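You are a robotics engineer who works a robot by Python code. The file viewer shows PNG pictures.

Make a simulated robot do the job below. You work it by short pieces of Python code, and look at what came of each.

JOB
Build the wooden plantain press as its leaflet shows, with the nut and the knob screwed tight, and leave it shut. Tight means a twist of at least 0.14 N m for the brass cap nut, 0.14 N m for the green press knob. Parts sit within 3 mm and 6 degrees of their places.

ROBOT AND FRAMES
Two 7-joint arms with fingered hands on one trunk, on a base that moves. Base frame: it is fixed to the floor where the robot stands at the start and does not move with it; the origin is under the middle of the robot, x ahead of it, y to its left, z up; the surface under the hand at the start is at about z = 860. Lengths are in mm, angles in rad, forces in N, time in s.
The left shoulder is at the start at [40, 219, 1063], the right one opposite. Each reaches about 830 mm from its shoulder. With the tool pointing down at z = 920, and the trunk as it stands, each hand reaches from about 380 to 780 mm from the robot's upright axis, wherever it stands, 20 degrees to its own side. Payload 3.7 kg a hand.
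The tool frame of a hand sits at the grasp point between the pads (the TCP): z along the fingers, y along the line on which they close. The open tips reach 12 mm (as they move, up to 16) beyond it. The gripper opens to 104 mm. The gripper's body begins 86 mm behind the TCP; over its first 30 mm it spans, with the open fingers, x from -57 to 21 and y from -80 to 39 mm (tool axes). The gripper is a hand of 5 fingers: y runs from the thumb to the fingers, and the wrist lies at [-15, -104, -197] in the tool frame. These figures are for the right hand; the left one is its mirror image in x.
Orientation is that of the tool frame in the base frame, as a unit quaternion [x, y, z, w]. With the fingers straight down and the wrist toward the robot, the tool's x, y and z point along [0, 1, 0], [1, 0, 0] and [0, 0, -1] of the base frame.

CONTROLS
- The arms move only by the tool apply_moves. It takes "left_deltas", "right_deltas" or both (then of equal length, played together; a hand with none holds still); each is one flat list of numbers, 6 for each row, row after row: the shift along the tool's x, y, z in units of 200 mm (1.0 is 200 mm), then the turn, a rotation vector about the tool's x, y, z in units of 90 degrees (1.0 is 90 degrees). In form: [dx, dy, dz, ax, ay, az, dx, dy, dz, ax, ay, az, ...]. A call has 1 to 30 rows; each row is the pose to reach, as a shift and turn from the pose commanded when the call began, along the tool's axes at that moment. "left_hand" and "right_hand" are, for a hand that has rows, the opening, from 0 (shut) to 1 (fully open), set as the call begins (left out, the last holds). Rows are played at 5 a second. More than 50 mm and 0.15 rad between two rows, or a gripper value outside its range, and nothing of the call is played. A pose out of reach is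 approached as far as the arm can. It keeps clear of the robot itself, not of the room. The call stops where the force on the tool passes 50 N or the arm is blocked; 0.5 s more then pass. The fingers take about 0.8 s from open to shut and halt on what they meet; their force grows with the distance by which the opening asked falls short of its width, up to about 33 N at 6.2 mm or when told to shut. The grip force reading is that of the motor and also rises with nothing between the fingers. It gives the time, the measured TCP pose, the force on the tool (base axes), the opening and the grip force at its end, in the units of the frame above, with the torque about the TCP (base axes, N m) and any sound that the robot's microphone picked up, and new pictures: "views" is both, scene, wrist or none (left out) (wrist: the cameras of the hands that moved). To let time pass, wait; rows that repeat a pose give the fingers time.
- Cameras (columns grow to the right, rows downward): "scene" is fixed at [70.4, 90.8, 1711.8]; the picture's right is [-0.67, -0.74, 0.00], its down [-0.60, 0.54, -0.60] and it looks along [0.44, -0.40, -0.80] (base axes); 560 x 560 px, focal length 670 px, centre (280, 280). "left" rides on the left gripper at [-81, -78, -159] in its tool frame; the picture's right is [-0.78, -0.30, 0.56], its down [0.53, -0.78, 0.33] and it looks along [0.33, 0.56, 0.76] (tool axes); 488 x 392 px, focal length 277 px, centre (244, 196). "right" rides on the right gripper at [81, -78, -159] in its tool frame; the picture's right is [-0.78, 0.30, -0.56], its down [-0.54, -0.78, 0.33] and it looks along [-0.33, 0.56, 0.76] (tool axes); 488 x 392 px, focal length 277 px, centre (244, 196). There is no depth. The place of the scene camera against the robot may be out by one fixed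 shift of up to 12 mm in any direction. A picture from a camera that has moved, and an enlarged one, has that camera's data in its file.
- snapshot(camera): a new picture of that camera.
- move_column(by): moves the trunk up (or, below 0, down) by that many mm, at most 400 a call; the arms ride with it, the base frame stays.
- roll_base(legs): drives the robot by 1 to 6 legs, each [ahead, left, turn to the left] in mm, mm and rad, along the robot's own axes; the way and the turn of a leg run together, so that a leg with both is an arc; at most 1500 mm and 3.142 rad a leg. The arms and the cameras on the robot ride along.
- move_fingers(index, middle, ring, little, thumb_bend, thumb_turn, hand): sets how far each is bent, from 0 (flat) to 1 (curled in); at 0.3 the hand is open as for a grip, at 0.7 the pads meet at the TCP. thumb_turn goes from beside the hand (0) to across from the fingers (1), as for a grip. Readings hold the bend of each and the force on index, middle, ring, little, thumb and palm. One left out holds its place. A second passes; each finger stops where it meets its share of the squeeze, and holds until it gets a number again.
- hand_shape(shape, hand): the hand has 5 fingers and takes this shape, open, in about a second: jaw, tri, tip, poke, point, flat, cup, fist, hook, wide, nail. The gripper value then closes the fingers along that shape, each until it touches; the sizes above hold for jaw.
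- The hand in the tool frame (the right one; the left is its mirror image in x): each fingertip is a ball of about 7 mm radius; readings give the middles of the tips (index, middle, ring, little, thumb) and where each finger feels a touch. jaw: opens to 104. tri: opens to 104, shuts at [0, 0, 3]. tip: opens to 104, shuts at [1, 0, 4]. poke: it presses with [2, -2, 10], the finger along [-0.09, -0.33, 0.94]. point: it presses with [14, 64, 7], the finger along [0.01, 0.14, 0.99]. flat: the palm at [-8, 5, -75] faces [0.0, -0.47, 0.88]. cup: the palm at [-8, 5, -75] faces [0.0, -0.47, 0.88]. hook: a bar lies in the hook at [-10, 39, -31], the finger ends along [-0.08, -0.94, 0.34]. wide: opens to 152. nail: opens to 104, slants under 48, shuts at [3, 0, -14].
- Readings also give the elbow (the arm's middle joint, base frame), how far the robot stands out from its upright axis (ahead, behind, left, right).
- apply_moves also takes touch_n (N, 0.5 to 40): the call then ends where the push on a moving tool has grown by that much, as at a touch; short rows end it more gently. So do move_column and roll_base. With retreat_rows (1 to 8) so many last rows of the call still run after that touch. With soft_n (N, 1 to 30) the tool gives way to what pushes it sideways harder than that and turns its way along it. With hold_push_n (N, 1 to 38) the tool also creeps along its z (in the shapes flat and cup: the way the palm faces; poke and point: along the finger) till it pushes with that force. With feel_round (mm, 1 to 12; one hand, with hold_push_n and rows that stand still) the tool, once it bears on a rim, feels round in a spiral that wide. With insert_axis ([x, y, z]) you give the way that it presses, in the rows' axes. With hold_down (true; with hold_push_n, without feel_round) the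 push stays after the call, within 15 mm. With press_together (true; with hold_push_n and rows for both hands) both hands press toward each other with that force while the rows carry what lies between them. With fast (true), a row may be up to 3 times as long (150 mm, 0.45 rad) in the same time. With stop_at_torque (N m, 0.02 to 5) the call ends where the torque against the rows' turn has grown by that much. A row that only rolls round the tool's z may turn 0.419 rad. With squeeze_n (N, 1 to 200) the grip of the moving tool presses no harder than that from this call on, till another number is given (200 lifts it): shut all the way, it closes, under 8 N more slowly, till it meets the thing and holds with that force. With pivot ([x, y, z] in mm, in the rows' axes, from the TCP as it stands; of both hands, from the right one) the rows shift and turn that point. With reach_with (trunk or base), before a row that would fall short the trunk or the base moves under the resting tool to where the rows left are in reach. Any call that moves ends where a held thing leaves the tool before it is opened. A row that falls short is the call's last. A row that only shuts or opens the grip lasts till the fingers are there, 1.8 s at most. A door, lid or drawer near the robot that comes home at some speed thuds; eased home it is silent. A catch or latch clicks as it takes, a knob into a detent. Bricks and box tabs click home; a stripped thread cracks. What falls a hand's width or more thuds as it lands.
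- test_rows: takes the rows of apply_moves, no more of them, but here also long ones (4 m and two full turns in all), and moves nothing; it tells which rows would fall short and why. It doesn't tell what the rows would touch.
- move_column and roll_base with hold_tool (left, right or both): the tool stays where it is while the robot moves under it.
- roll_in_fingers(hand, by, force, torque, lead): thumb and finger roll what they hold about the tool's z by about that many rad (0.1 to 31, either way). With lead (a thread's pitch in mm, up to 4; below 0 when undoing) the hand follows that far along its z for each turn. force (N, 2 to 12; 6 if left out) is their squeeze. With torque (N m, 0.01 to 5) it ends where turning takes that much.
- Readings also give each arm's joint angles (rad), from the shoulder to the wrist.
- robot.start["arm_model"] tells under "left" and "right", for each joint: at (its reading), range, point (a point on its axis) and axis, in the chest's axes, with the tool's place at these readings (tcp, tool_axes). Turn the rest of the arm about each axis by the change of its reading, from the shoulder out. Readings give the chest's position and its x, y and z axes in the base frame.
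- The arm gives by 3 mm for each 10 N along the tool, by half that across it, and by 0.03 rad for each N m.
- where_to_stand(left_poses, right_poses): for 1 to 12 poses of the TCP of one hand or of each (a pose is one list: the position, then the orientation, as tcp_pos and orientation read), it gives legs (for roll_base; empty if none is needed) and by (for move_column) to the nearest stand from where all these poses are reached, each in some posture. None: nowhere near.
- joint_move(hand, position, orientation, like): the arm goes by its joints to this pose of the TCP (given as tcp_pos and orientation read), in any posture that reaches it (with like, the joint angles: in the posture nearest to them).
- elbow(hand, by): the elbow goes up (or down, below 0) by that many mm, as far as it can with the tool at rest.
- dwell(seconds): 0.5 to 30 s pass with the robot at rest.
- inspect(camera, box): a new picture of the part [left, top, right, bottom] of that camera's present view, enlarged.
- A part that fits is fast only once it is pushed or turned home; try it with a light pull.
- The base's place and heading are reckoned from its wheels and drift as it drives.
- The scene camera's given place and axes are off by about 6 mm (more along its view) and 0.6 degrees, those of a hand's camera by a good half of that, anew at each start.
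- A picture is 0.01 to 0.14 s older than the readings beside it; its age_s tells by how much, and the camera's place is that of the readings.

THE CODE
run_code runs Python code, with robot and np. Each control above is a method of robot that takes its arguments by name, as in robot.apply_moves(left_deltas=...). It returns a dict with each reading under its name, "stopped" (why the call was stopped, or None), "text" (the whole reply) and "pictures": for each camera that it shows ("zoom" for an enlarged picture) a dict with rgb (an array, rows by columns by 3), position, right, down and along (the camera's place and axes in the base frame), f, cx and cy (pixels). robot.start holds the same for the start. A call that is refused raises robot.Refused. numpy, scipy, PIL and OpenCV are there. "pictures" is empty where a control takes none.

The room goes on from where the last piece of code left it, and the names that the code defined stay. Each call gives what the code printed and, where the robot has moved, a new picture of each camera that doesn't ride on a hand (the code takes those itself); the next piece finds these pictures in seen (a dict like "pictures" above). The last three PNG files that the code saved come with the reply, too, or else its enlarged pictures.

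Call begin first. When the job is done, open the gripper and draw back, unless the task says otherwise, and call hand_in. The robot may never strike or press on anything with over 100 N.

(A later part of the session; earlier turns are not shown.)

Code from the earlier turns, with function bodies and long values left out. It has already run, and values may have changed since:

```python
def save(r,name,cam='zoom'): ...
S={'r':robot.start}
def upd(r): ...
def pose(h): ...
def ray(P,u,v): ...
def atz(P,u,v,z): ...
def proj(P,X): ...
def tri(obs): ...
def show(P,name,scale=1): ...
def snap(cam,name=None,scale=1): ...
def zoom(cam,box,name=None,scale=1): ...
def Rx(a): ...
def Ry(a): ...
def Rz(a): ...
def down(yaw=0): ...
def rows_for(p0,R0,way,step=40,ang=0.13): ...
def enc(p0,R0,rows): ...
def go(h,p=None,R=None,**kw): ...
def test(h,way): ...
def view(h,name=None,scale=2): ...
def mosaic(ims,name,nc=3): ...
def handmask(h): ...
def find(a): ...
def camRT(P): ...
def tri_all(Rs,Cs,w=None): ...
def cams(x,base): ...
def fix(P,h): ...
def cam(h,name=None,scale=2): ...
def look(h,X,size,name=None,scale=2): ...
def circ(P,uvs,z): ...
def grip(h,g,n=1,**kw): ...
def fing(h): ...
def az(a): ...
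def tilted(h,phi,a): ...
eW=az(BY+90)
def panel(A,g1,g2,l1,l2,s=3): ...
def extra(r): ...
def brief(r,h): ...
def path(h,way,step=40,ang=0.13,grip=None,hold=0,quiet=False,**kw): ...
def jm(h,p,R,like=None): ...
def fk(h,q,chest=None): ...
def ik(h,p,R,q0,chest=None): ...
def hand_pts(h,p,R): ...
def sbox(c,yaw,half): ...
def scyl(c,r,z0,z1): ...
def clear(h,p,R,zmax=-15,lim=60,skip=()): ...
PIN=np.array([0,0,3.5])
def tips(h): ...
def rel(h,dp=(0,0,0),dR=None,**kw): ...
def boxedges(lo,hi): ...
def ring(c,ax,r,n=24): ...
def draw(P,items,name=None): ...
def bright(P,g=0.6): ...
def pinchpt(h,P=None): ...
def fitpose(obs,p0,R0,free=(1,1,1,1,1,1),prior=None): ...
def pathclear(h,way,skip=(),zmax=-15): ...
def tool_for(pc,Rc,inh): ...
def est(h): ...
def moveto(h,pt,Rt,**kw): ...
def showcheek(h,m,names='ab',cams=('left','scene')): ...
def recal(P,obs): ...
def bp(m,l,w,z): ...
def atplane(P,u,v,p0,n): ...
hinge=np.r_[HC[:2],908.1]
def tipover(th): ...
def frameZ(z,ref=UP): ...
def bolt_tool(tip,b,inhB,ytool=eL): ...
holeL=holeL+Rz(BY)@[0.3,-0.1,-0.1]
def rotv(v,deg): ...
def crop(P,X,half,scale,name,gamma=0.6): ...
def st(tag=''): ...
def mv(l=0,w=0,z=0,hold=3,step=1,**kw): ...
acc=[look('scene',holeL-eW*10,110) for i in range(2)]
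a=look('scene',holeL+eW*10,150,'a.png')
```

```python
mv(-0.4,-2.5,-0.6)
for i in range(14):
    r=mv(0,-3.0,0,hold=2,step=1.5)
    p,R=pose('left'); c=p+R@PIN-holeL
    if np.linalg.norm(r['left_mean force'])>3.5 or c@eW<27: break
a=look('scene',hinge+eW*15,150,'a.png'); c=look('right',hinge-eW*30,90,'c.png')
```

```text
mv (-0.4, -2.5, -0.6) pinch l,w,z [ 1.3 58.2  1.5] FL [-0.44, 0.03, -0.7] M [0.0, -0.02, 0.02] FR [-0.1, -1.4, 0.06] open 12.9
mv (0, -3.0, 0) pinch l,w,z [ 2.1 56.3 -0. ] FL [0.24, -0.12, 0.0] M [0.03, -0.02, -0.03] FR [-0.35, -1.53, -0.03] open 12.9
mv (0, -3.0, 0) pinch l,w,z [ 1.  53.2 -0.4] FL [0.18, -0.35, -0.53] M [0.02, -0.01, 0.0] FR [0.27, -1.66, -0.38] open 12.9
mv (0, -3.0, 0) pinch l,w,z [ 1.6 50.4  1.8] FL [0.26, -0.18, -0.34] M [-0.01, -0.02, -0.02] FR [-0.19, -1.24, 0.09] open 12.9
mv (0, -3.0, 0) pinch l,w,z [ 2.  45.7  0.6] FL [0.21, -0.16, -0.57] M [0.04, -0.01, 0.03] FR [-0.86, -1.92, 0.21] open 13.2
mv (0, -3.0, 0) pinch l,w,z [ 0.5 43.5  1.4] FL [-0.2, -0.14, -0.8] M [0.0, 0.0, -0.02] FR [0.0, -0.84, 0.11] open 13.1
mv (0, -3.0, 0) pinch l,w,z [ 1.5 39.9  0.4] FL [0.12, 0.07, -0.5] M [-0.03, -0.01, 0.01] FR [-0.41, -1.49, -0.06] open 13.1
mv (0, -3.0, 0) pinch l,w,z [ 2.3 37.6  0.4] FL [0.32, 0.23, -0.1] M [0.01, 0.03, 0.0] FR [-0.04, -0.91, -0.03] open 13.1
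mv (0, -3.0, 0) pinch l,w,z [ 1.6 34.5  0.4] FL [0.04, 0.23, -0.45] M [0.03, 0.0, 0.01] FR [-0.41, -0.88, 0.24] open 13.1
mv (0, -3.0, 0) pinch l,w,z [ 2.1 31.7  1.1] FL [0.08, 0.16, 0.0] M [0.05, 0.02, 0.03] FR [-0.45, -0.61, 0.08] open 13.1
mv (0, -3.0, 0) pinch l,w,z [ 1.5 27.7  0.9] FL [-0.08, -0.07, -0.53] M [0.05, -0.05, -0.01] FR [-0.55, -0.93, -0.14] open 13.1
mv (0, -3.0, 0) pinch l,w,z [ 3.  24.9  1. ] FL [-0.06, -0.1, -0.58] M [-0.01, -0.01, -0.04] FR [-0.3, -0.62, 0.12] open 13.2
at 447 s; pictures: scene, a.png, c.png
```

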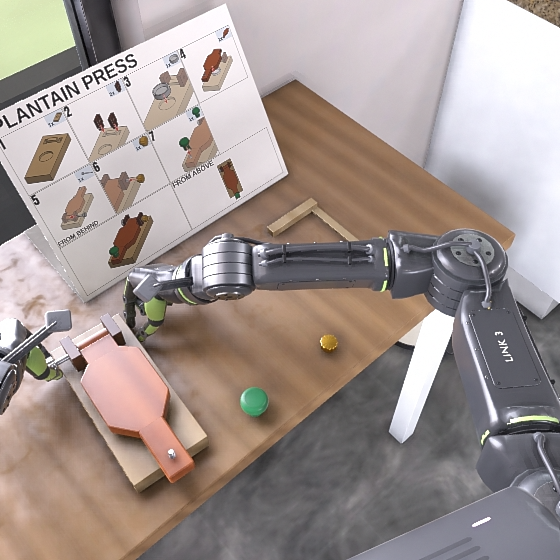

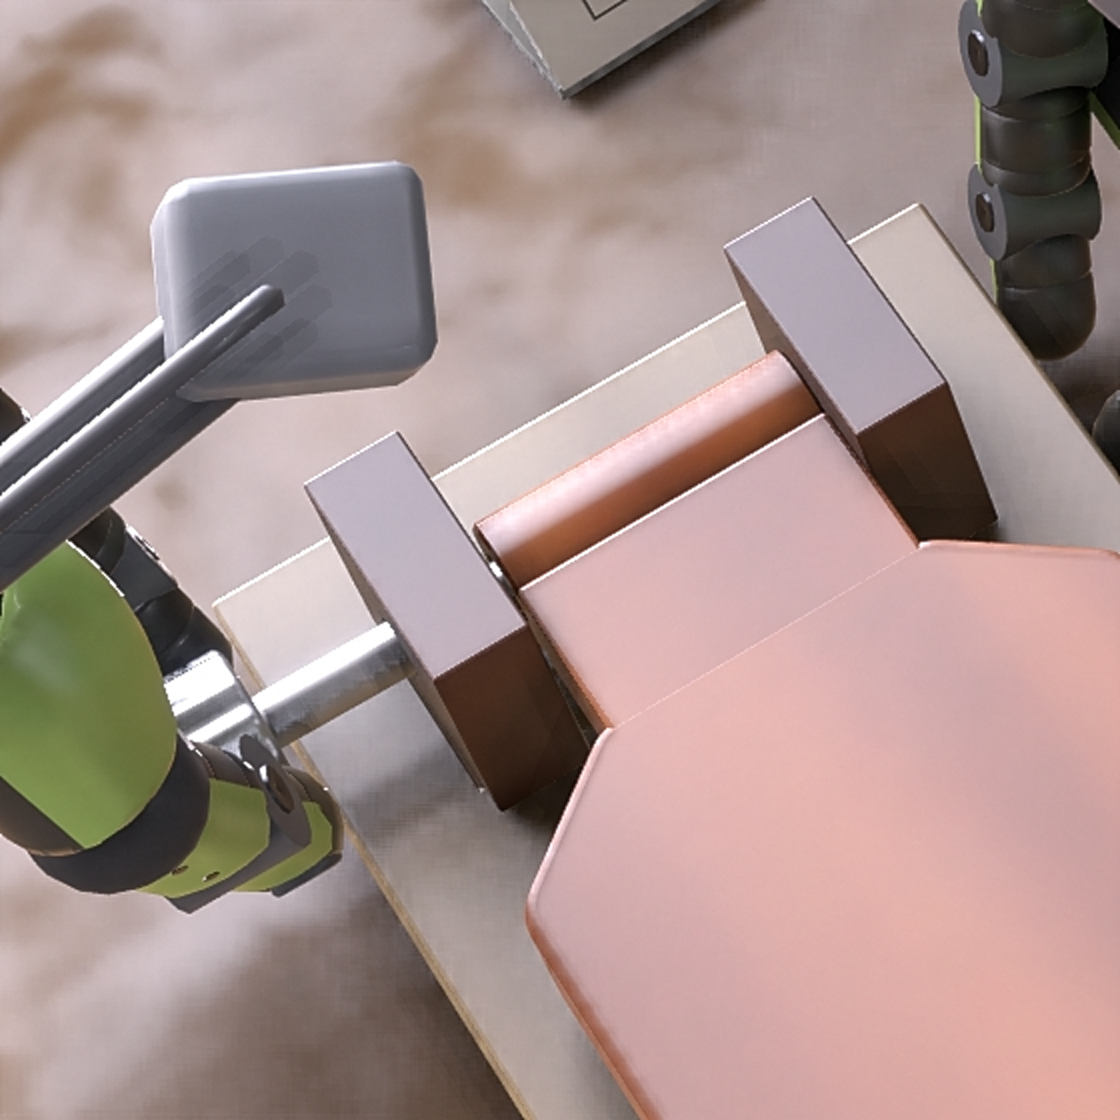

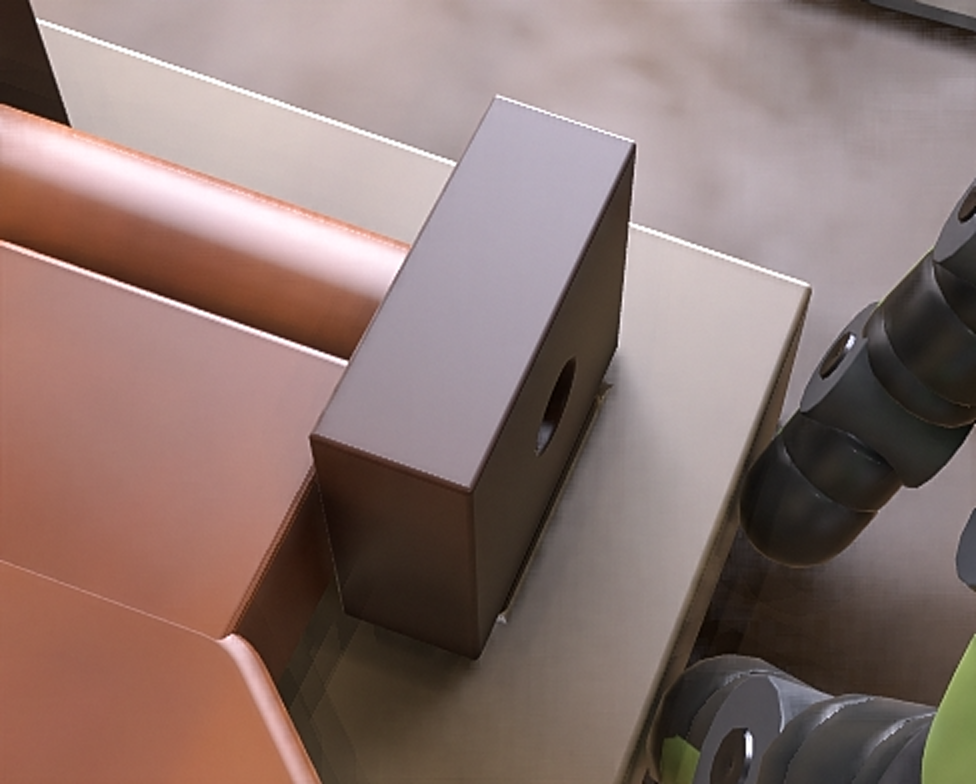

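```python
for i in range(12):
    r=mv(0,-2.0,0,hold=2,step=1.0)
    p,R=pose('left'); c=p+R@PIN-holeL
    if np.linalg.norm(r['left_mean force'])>2.5 or c@eW<6: break
print(r['left_touch'],r['left_finger forces'])
b=look('left',holeL,80,'b.png'); c=look('right',hinge-eW*30,90,'c.png')
```

```text
mv (0, -2.0, 0) pinch l,w,z [ 0.3 22.3  2.1] FL [-0.37, -0.08, -0.64] M [0.02, -0.02, 0.01] FR [-0.35, -1.09, 0.32] open 13.3
mv (0, -2.0, 0) pinch l,w,z [ 2.  22.8  0.5] FL [-0.2, 0.15, -0.74] M [0.01, 0.04, -0.01] FR [-0.3, -1.23, 0.01] open 13.3
mv (0, -2.0, 0) pinch l,w,z [-0.  19.5  0.4] FL [-0.13, 0.09, -0.34] M [0.04, 0.01, -0.01] FR [-0.14, -1.1, -0.18] open 13.4
mv (0, -2.0, 0) pinch l,w,z [ 2.8 17.   1.2] FL [-0.03, 0.03, -0.44] M [0.0, -0.01, -0.02] FR [-0.47, -0.91, 0.47] open 13.4
mv (0, -2.0, 0) pinch l,w,z [-0.  15.7  1.1] FL [0.41, -0.08, -0.49] M [0.0, 0.0, 0.01] FR [0.34, -0.91, 0.24] open 13.4
mv (0, -2.0, 0) pinch l,w,z [ 1.7 13.2  1. ] FL [1.16, 0.22, -0.27] M [0.02, 0.0, 0.03] FR [0.15, -0.94, 0.29] open 13.4
mv (0, -2.0, 0) pinch l,w,z [ 2.5 11.   1.6] FL [0.42, -0.18, -0.43] M [0.02, 0.0, 0.02] FR [-0.27, -0.34, -0.12] open 13.4
mv (0, -2.0, 0) pinch l,w,z [0.1 8.9 1. ] FL [0.46, -0.32, -0.39] M [-0.01, 0.02, 0.01] FR [-0.05, -0.6, 0.11] open 13.4
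mv (0, -2.0, 0) pinch l,w,z [1.5 6.8 0.2] FL [0.26, -0.06, -0.23] M [0.02, -0.01, 0.01] FR [0.43, -0.27, 0.0] open 13.4
mv (0, -2.0, 0) pinch l,w,z [2.8 7.4 0.5] FL [0.04, 1.71, -0.64] M [0.02, -0.02, 0.02] FR [-0.02, -0.76, -0.1] open 13.5
mv (0, -2.0, 0) pinch l,w,z [1.3 3.8 0.3] FL [-0.45, 3.22, -0.67] M [0.05, -0.05, 0.05] FR [-0.31, -1.92, 0.16] open 13.5
[[-1.0, 11.3, 3.5], None, None, None, [0.1, -12.4, 3.1]] [26.5, 0.1, 0.0, 0.1, 25.2, 0.0]
at 458 s; pictures: scene, b.png, c.png
```

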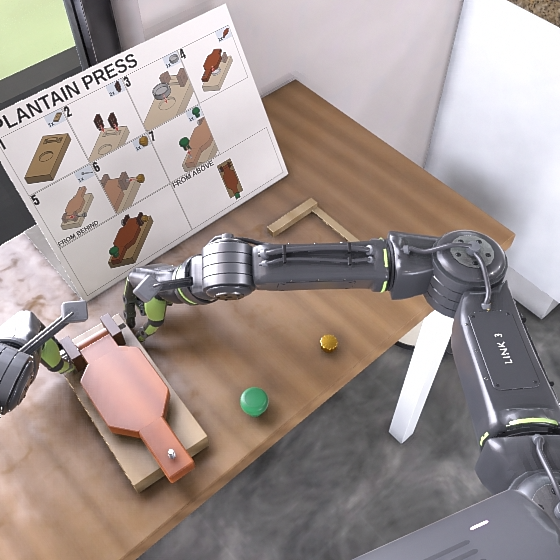

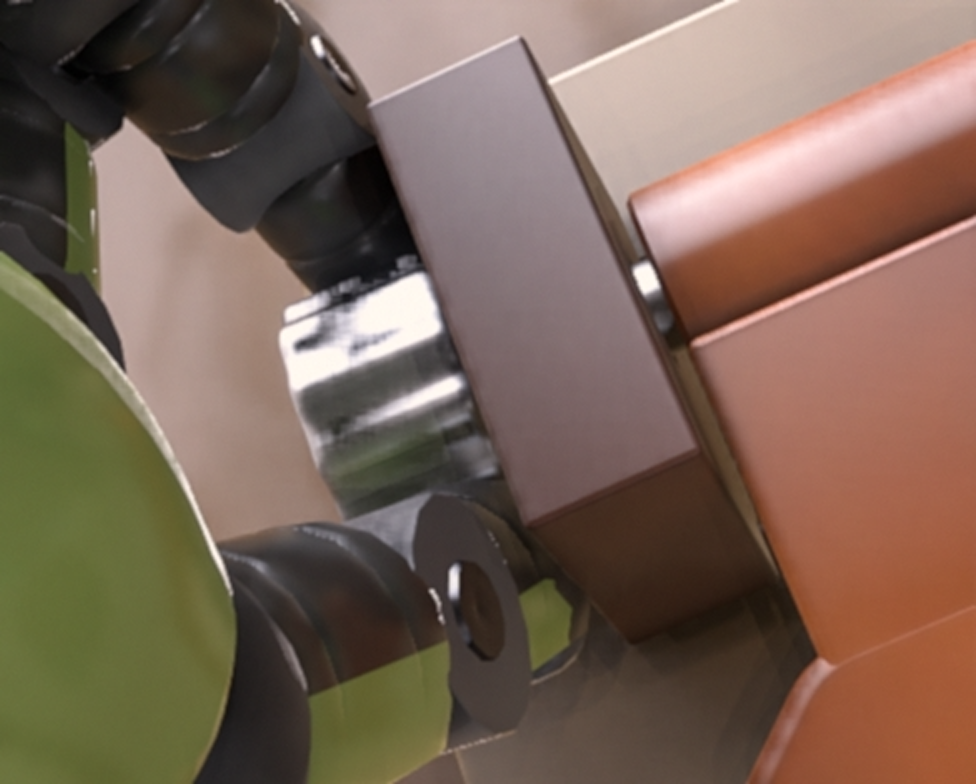

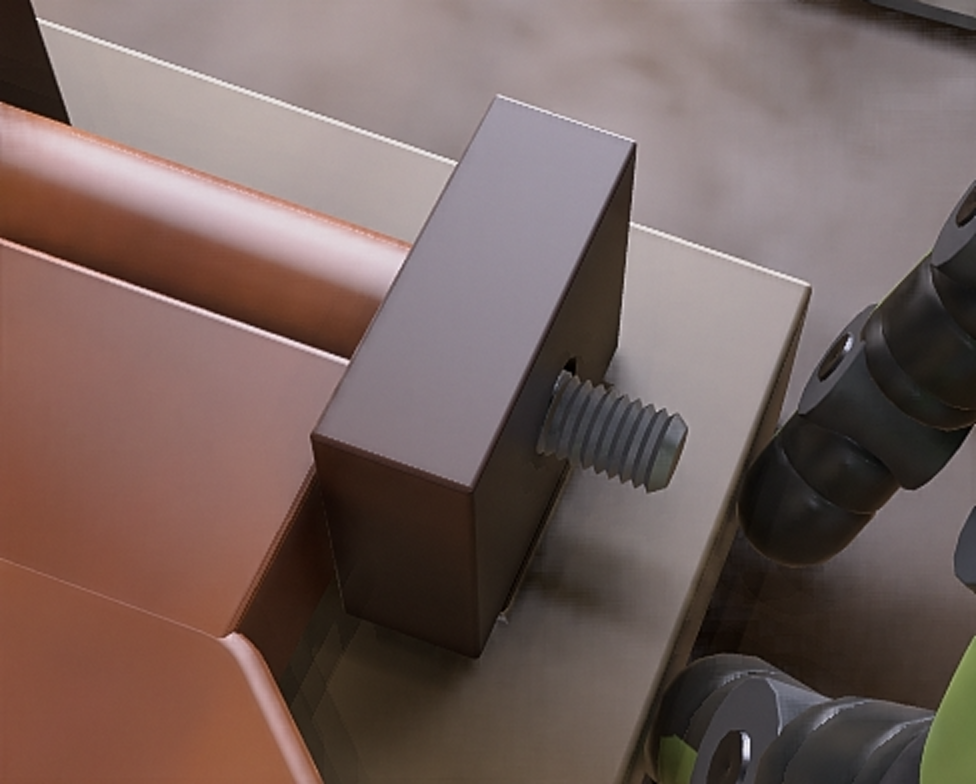

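```python
mv(0,1.0,0)
grip('left',0.30,4)
mv(0,3.5,0)
grip('left',0.0,8,squeeze_n=24)
st()
c0=look('right',hinge-eW*40,50,'c0.png')
for i in range(7):
    r=mv(0,-1.0,0)
    if np.linalg.norm(r['left_mean force'])>7: break
print(r['left_touch'],r['left_finger forces'])
b=look('left',holeL,60,'b.png'); c=look('right',hinge-eW*40,50,'c.png')
```

```text
mv (0, 1.0, 0) pinch l,w,z [0.9 3.8 0.2] FL [0.55, 2.9, -0.52] M [0.03, -0.01, 0.04] FR [-0.67, -1.77, 0.07] open 13.5
  left tip open 25.3 ff 3.4 bend [0.64, 0.98, 1.0, 1.0, 0.61, 1.0] forces [5.3, 0.1, 0.0, 0.1, 3.2, 0.0] 
    tips [[-0.8, 16.1, 3.4], [8.6, -4.3, -54.3], [25.3, -6.5, -63.3], [35.7, -7.6, -68.2], [-0.3, -18.3, 1.9]] stopped None
mv (0, 3.5, 0) pinch l,w,z [3.  6.7 3. ] FL [-0.34, -0.04, 0.01] M [-0.04, -0.03, -0.01] FR [0.04, -0.76, 0.11] open 24.3
  left tip open 21.6 ff 10.7 bend [0.64, 1.0, 1.0, 1.0, 0.62, 1.0] forces [8.3, 0.0, 0.0, 0.0, 8.6, 0.1] 
    tips [[-0.2, 15.5, 1.8], [8.7, -2.8, -58.1], [25.7, -4.9, -65.5], [36.9, -4.8, -70.7], [0.1, -17.0, 2.6]] stopped None
 pinch l,w,z [3.  6.8 2.9] FL [-0.28, 0.0, 0.19] M [-0.01, 0.0, -0.01] FR [-0.24, -0.7, 0.01] open 21.6
mv (0, -1.0, 0) pinch l,w,z [2.8 6.3 2.8] FL [0.29, 0.67, -0.03] M [0.01, -0.01, 0.01] FR [-0.74, -0.7, 0.14] open 21.6
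mv (0, -1.0, 0) pinch l,w,z [3.1 6.3 2.5] FL [-0.56, 2.39, 0.34] M [0.02, 0.02, 0.09] FR [-0.1, -1.25, 0.23] open 20.4
mv (0, -1.0, 0) pinch l,w,z [3.3 5.1 1.4] FL [-0.47, 2.74, 0.28] M [0.02, 0.03, -0.04] FR [-0.54, -2.33, 0.47] open 17.9
mv (0, -1.0, 0) pinch l,w,z [3.2 4.9 1.4] FL [-1.07, 4.76, 0.27] M [0.02, 0.02, -0.02] FR [-0.62, -3.2, 0.17] open 17.9
mv (0, -1.0, 0) pinch l,w,z [3.  4.7 1.4] FL [0.16, 5.42, 0.64] M [-0.01, -0.01, -0.01] FR [0.23, -3.36, -0.07] open 17.8
mv (0, -1.0, 0) pinch l,w,z [1.8 5.1 1.3] FL [-0.66, 6.21, 0.15] M [0.01, -0.01, -0.03] FR [-0.02, -3.9, -0.03] open 17.8
mv (0, -1.0, 0) pinch l,w,z [1.8 4.7 1.3] FL [-0.29, 7.55, 0.74] M [0.01, 0.0, -0.01] FR [0.21, -4.55, 0.52] open 17.8
[[-0.7, 10.4, 3.2], None, None, None, [0.4, -11.7, 3.1]] [22.2, 0.0, 0.1, 0.0, 23.0, 0.1]
at 472 s; pictures: scene, c0.png, b.png, c.png
```

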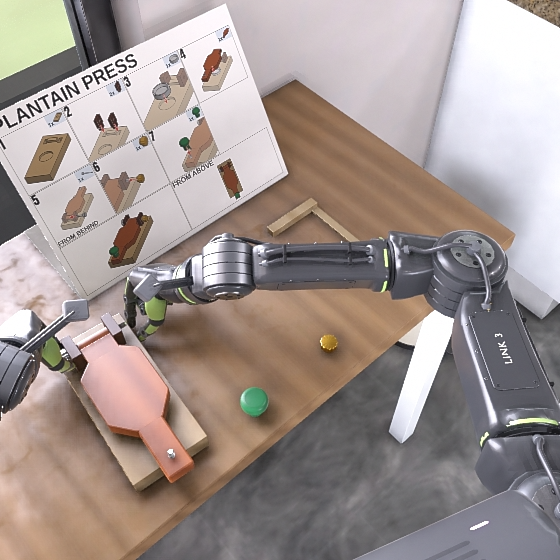

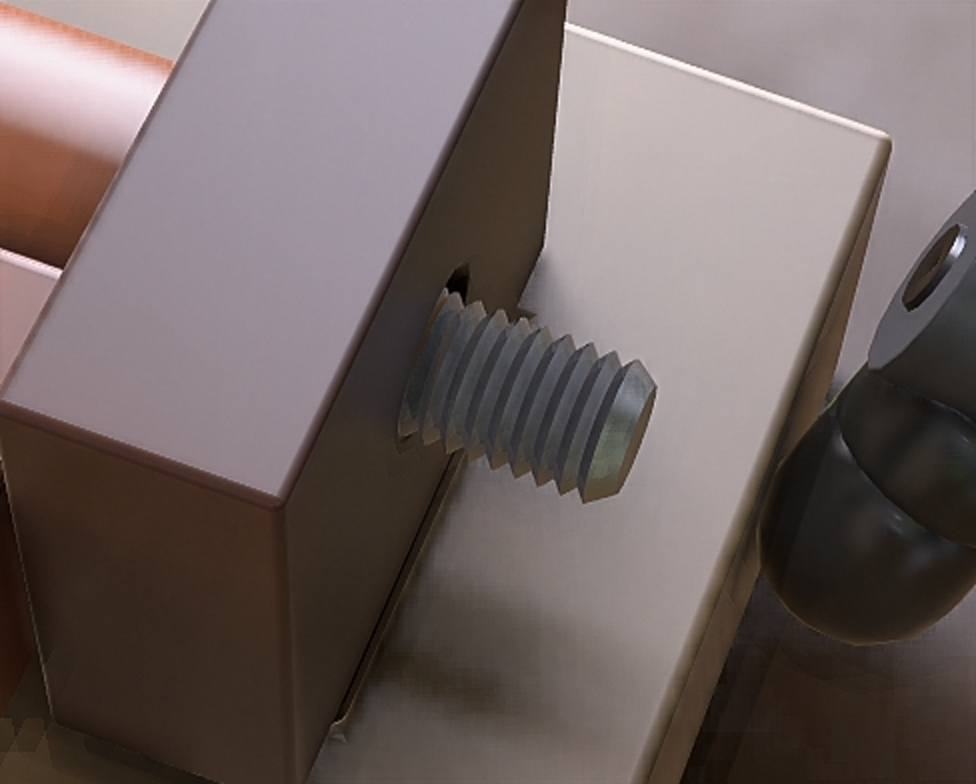

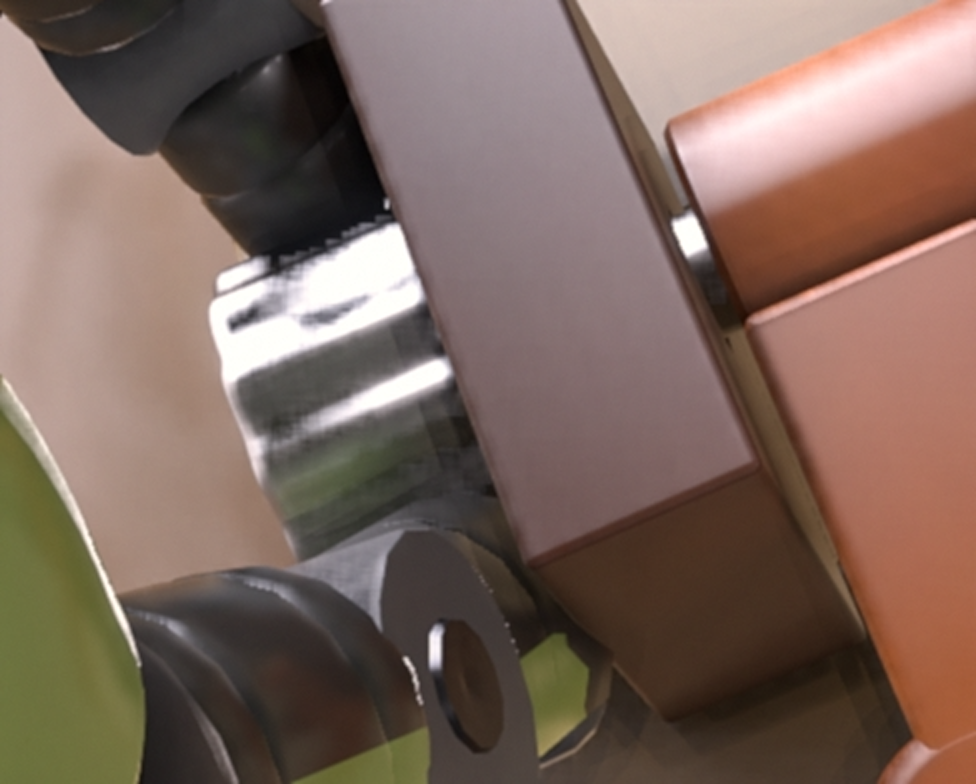

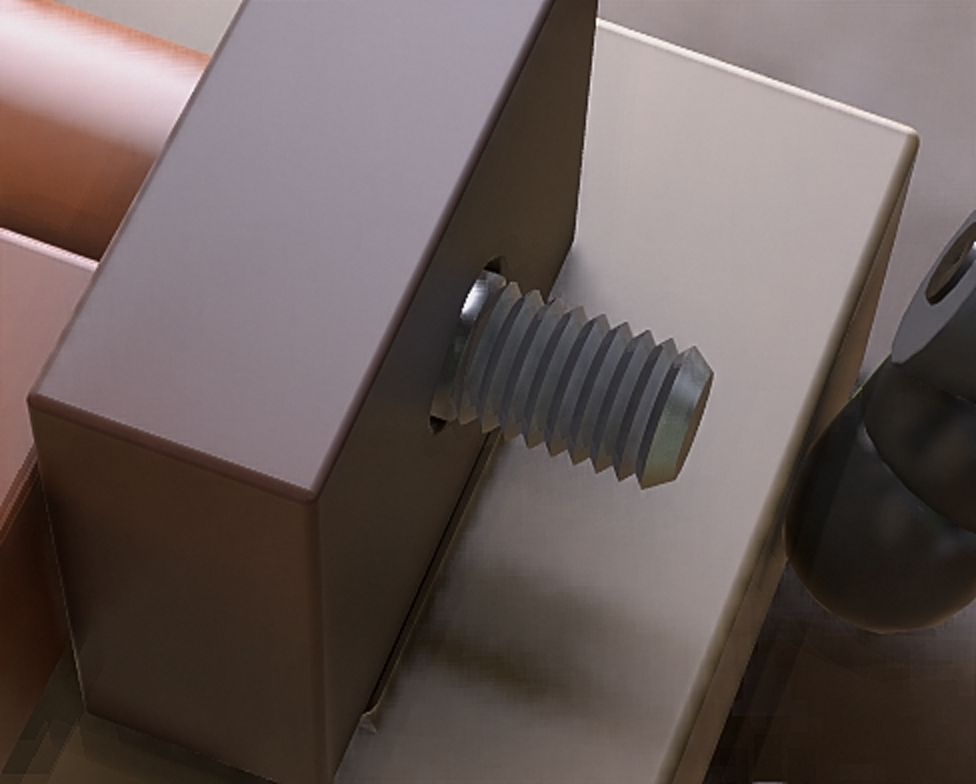

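```python
for i in range(9):
    r=mv(0,0.9,0)
    if r['left_mean force'][1]<-1.2: break
c=look('right',hinge-eW*40,50,'c.png'); b=look('left',holeL,60,'b.png')
```

```text
mv (0, 0.9, 0) pinch l,w,z [1.7 4.8 1.3] FL [0.32, 6.21, 0.31] M [0.02, 0.0, 0.01] FR [-0.7, -4.1, 0.04] open 17.8
mv (0, 0.9, 0) pinch l,w,z [1.8 4.9 1.3] FL [-0.46, 5.2, 0.43] M [-0.01, 0.02, -0.01] FR [-0.83, -3.95, 0.23] open 17.8
mv (0, 0.9, 0) pinch l,w,z [2.5 7.2 0.2] FL [-0.77, 6.02, 0.04] M [0.03, -0.02, 0.08] FR [-0.1, -4.46, 0.37] open 18.6
mv (0, 0.9, 0) pinch l,w,z [2.5 7.3 0.2] FL [-0.57, 5.03, 0.61] M [0.0, -0.04, 0.03] FR [-0.39, -4.0, -0.08] open 18.5
mv (0, 0.9, 0) pinch l,w,z [1.9 5.1 2.3] FL [-0.1, 2.79, 0.08] M [-0.02, -0.03, -0.09] FR [-0.27, -3.37, 0.25] open 18.0
mv (0, 0.9, 0) pinch l,w,z [1.2 6.6 1.4] FL [0.29, 0.89, 0.06] M [0.01, 0.03, -0.07] FR [-0.04, -3.07, 0.42] open 18.0
mv (0, 0.9, 0) pinch l,w,z [0.5 8.2 1. ] FL [-0.71, -0.1, -0.11] M [-0.01, 0.0, -0.05] FR [0.18, -2.14, 0.5] open 17.8
mv (0, 0.9, 0) pinch l,w,z [2.1 8.6 1.5] FL [-1.04, -0.44, 0.21] M [0.0, 0.04, -0.08] FR [0.28, -1.92, 0.06] open 17.8
mv (0, 0.9, 0) pinch l,w,z [ 2.6 10.9  1. ] FL [-0.76, -0.2, 0.1] M [-0.01, 0.02, -0.06] FR [0.08, -2.11, -0.03] open 17.8
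at 481 s; pictures: scene, c.png, b.png
```

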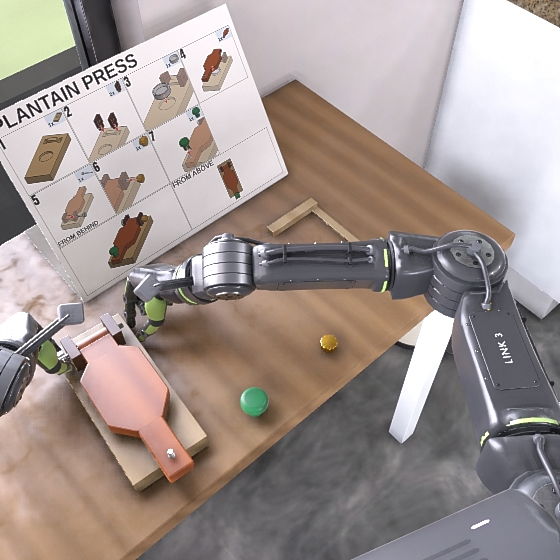

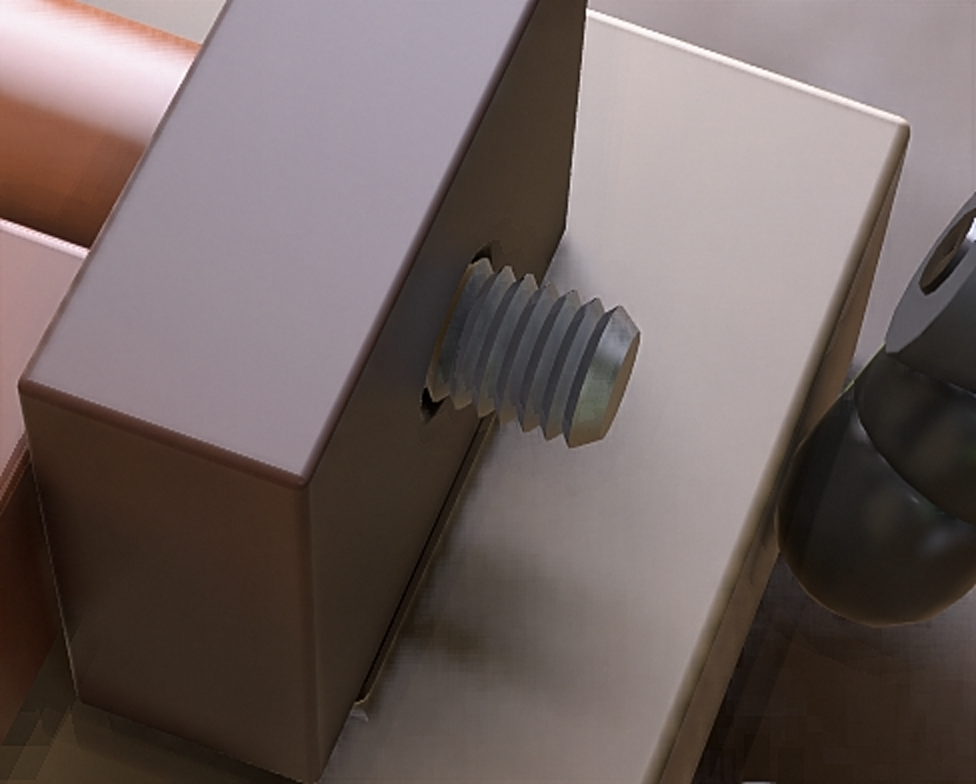

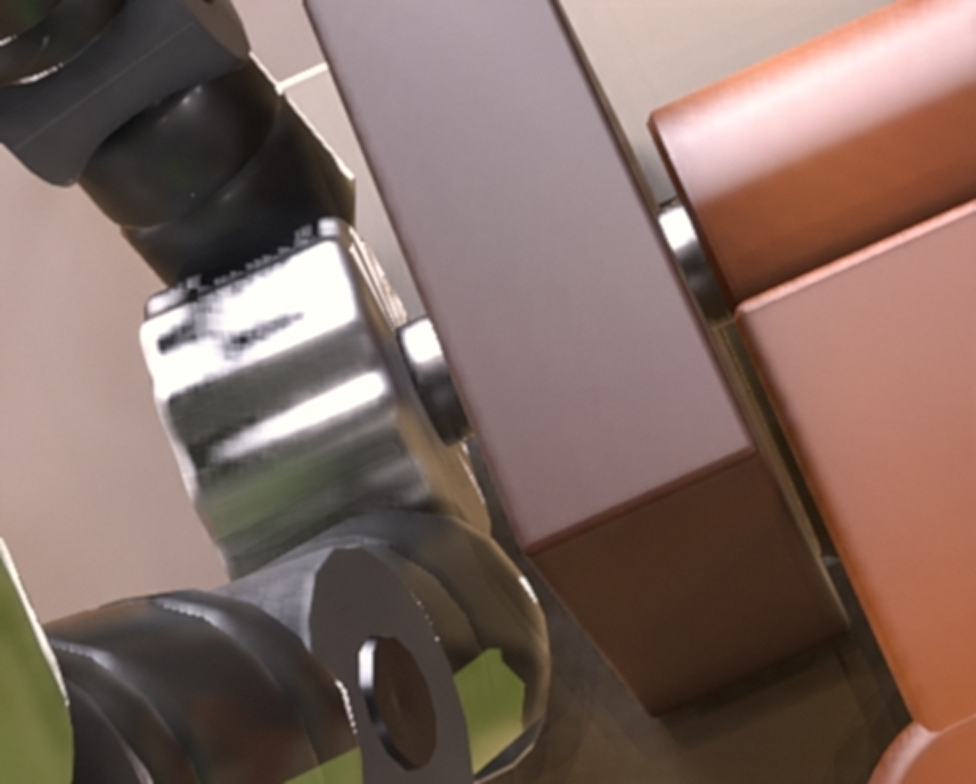

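```python
grip('left',0.33,5,squeeze_n=200)
mv(-0.3,2.8,-0.8)
grip('left',0.19,6)
st()
b0=look('left',holeL,60,'b0.png')
for i in range(9):
    r=mv(0,-1.0,0)
    if np.linalg.norm(r['left_mean force'])>3: break
print(r['left_touch'],r['left_finger forces'])
b=look('left',holeL,60,'b.png'); c=look('right',hinge-eW*40,50,'c.png')
```

```text
  left tip open 34.9 ff 0.0 bend [0.56, 0.93, 0.95, 0.96, 0.57, 1.0] forces [0.0, 0.0, 0.0, 0.0, 0.1, 0.0] 
    tips [[-0.2, 23.4, 3.7], [9.2, -4.0, -48.3], [25.2, -6.5, -56.3], [37.2, -7.1, -61.8], [0.2, -24.4, 3.3]] stopped None
mv (-0.3, 2.8, -0.8) pinch l,w,z [ 0.5 11.5 -0. ] FL [0.05, -0.15, 0.12] M [-0.01, -0.04, 0.0] FR [-0.23, -1.63, -0.1] open 34.9
  left tip open 21.7 ff 4.7 bend [0.62, 0.98, 1.0, 1.0, 0.61, 1.0] forces [2.0, 0.1, 0.0, 0.0, 2.0, 0.0] 
    tips [[0.5, 17.1, 3.6], [8.2, -2.6, -54.1], [24.6, -6.0, -62.1], [36.7, -6.1, -68.2], [-0.3, -18.5, 1.6]] stopped None
 pinch l,w,z [ 0.6 11.5 -0. ] FL [0.11, -0.04, 0.0] M [-0.01, 0.0, -0.01] FR [-0.38, -1.54, 0.25] open 21.7
mv (0, -1.0, 0) pinch l,w,z [-0.2 11.   0.5] FL [0.13, 0.03, -0.11] M [0.01, -0.03, -0.01] FR [-0.39, -1.47, 0.21] open 20.4
mv (0, -1.0, 0) pinch l,w,z [ 1.1 10.3 -0.2] FL [0.06, 0.22, 0.19] M [-0.01, -0.02, -0.03] FR [-0.32, -1.5, 0.0] open 18.6
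mv (0, -1.0, 0) pinch l,w,z [0.8 9.3 1.6] FL [-0.17, 0.05, 0.22] M [0.01, 0.02, 0.0] FR [-0.49, -2.07, 0.45] open 19.4
mv (0, -1.0, 0) pinch l,w,z [0.6 8.8 1.8] FL [0.43, 0.84, 0.8] M [0.0, 0.02, 0.0] FR [0.28, -1.28, -0.17] open 17.5
mv (0, -1.0, 0) pinch l,w,z [0.9 7.3 1. ] FL [0.34, 0.97, 0.28] M [0.0, -0.01, 0.02] FR [-0.13, -1.82, 0.11] open 20.6
mv (0, -1.0, 0) pinch l,w,z [0.4 6.7 1.3] FL [0.35, 1.03, 0.39] M [0.03, -0.02, -0.01] FR [-0.55, -1.7, 0.11] open 18.6
mv (0, -1.0, 0) pinch l,w,z [0.2 5.7 0.1] FL [0.58, 1.31, 0.42] M [-0.04, 0.0, 0.03] FR [0.04, -1.36, -0.12] open 18.7
mv (0, -1.0, 0) pinch l,w,z [ 0.8  5.3 -0. ] FL [-0.32, 2.34, 0.34] M [0.0, -0.01, 0.0] FR [-0.18, -1.99, 0.25] open 18.1
mv (0, -1.0, 0) pinch l,w,z [0.2 5.3 1. ] FL [0.06, 4.0, 0.41] M [0.02, 0.01, 0.0] FR [-0.34, -2.27, -0.12] open 18.0
[[-4.3, 15.8, 5.6], None, None, None, [-2.5, -13.6, 4.4]] [3.0, 0.0, 0.1, 0.0, 2.1, 0.1]
at 498 s; pictures: scene, b0.png, b.png, c.png
```

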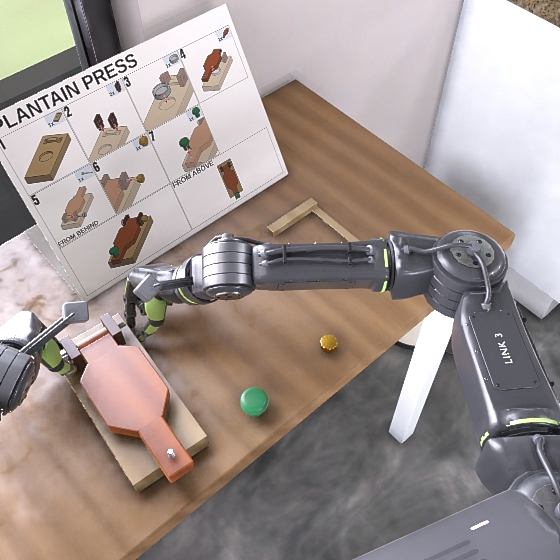

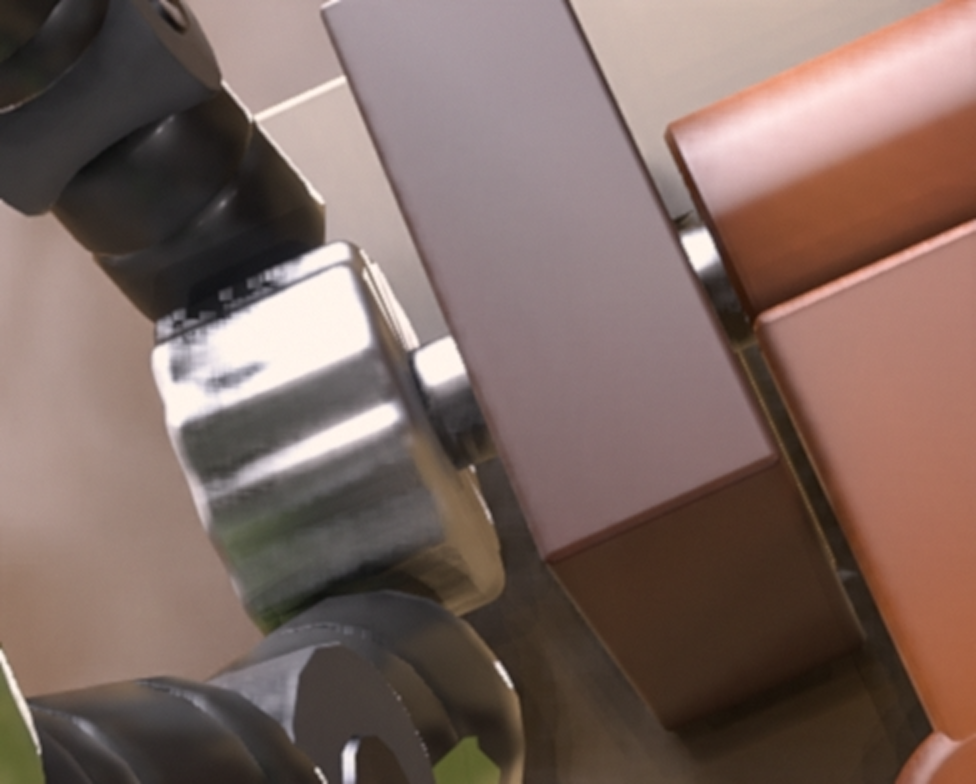

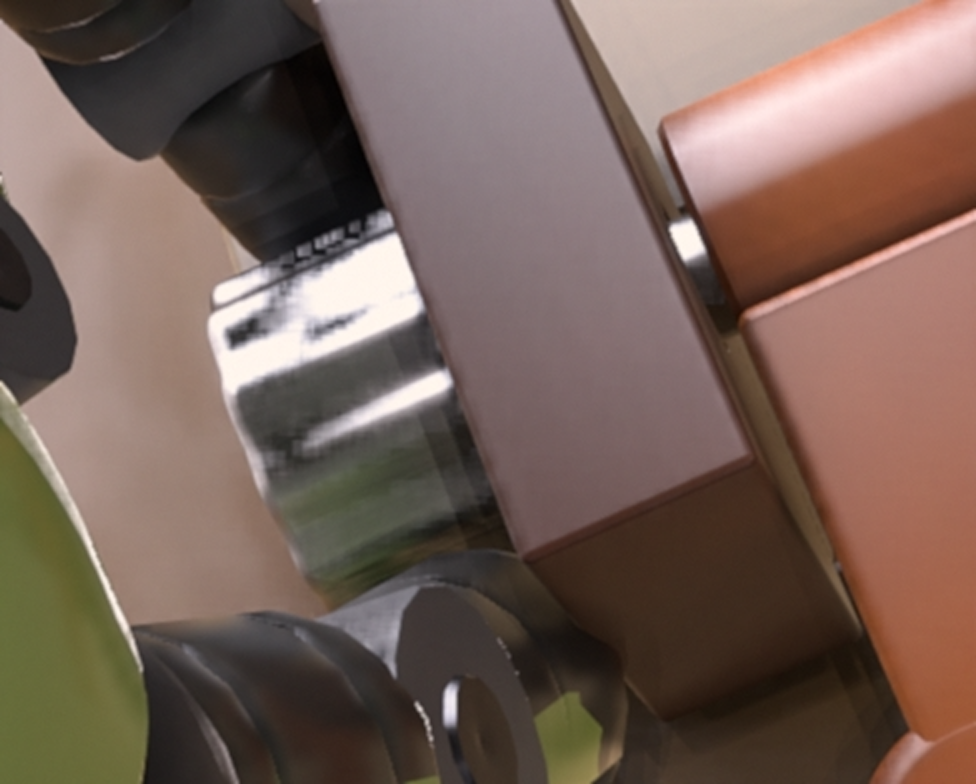

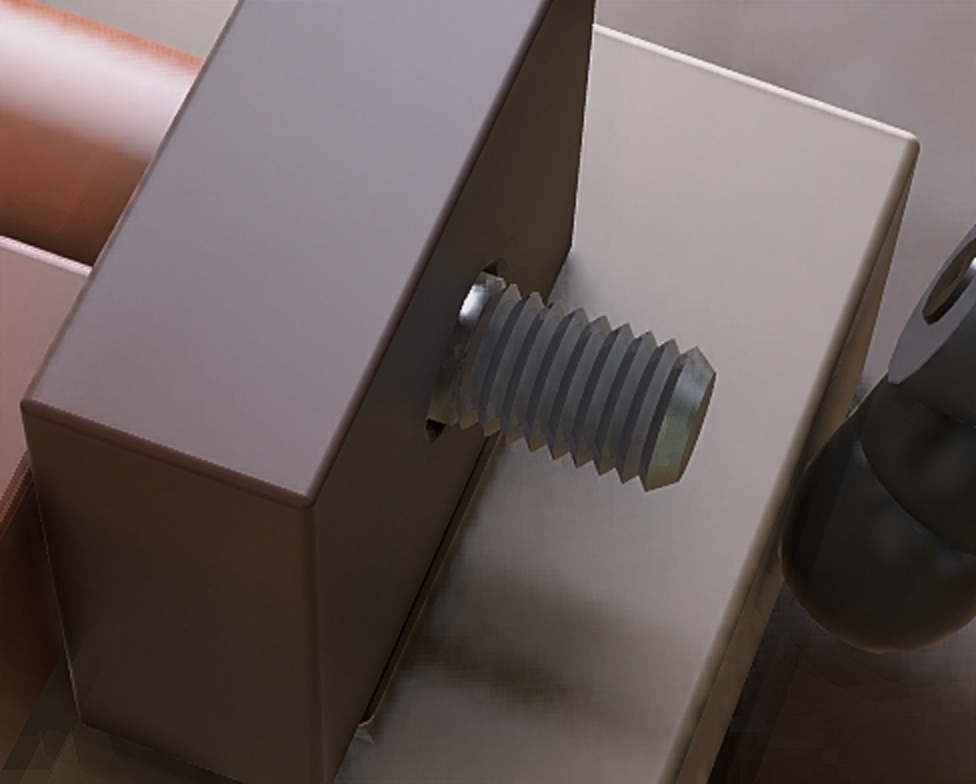

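```python
grip('left',0.33,4,squeeze_n=200)
mv(0.3,5.5,0)
grip('left',0.10,4); print(S['r']['time'])
grip('left',0.10,4); print(S['r']['time'])
st()
b=look('left',holeL,60,'b.png')
r=rel('right',-eW*15,step=5); 
c=look('right',hinge-eW*40,80,'c.png')
a=look('scene',hinge,200,'a.png')
```

```text
left tip open 34.0 ff 0.1 bend [0.56, 0.93, 0.95, 0.96, 0.57, 1.0] forces [0.2, 0.1, 0.1, 0.0, 0.0, 0.0] 
    tips [[-0.3, 25.0, 4.0], [8.5, -4.2, -47.9], [25.3, -6.5, -55.7], [37.4, -7.8, -62.7], [0.0, -25.1, 2.8]] stopped None
mv (0.3, 5.5, 0) pinch l,w,z [-0.1  7.9  1.5] FL [-0.42, -0.06, 0.04] M [0.0, -0.03, 0.01] FR [-0.51, -1.24, 0.22] open 34.3
  left tip open 15.7 ff 28.4 bend [0.63, 1.0, 1.0, 1.0, 0.63, 1.0] forces [26.8, 0.0, 0.0, 0.0, 27.8, 0.1] 
    tips [[0.3, 15.1, 3.5], [7.9, -3.1, -58.2], [25.1, -6.6, -65.2], [36.5, -7.8, -69.5], [-0.5, -14.9, 1.9]] stopped None
503.4
  left tip open 15.7 ff 28.3 bend [0.63, 1.0, 1.0, 1.0, 0.63, 1.0] forces [26.3, 0.0, 0.0, 0.0, 27.0, 0.0] 
    tips [[0.3, 15.1, 3.5], [7.9, -3.1, -58.2], [24.8, -4.8, -65.0], [36.9, -5.9, -71.0], [-0.5, -14.9, 1.9]] stopped None
504.5
 pinch l,w,z [0.3 8.2 1.9] FL [-0.96, 0.96, -0.07] M [-0.04, 0.0, 0.02] FR [0.25, -1.35, 0.18] open 15.7
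right t=505.5 pos [603.6, -110.7, 884.5] F [0.0, -0.5, -0.1] M [0.01, 0.0, 0.02] open 11.6 ff 0.0 q [1.51, 0.74, -1.49, 1.62, 1.17, -0.9, 1.24]
   err [-0.8 -0.1  0.4] ang [0.08 0.08 0.02]
at 506 s; pictures: scene, b.png, c.png, a.png
```

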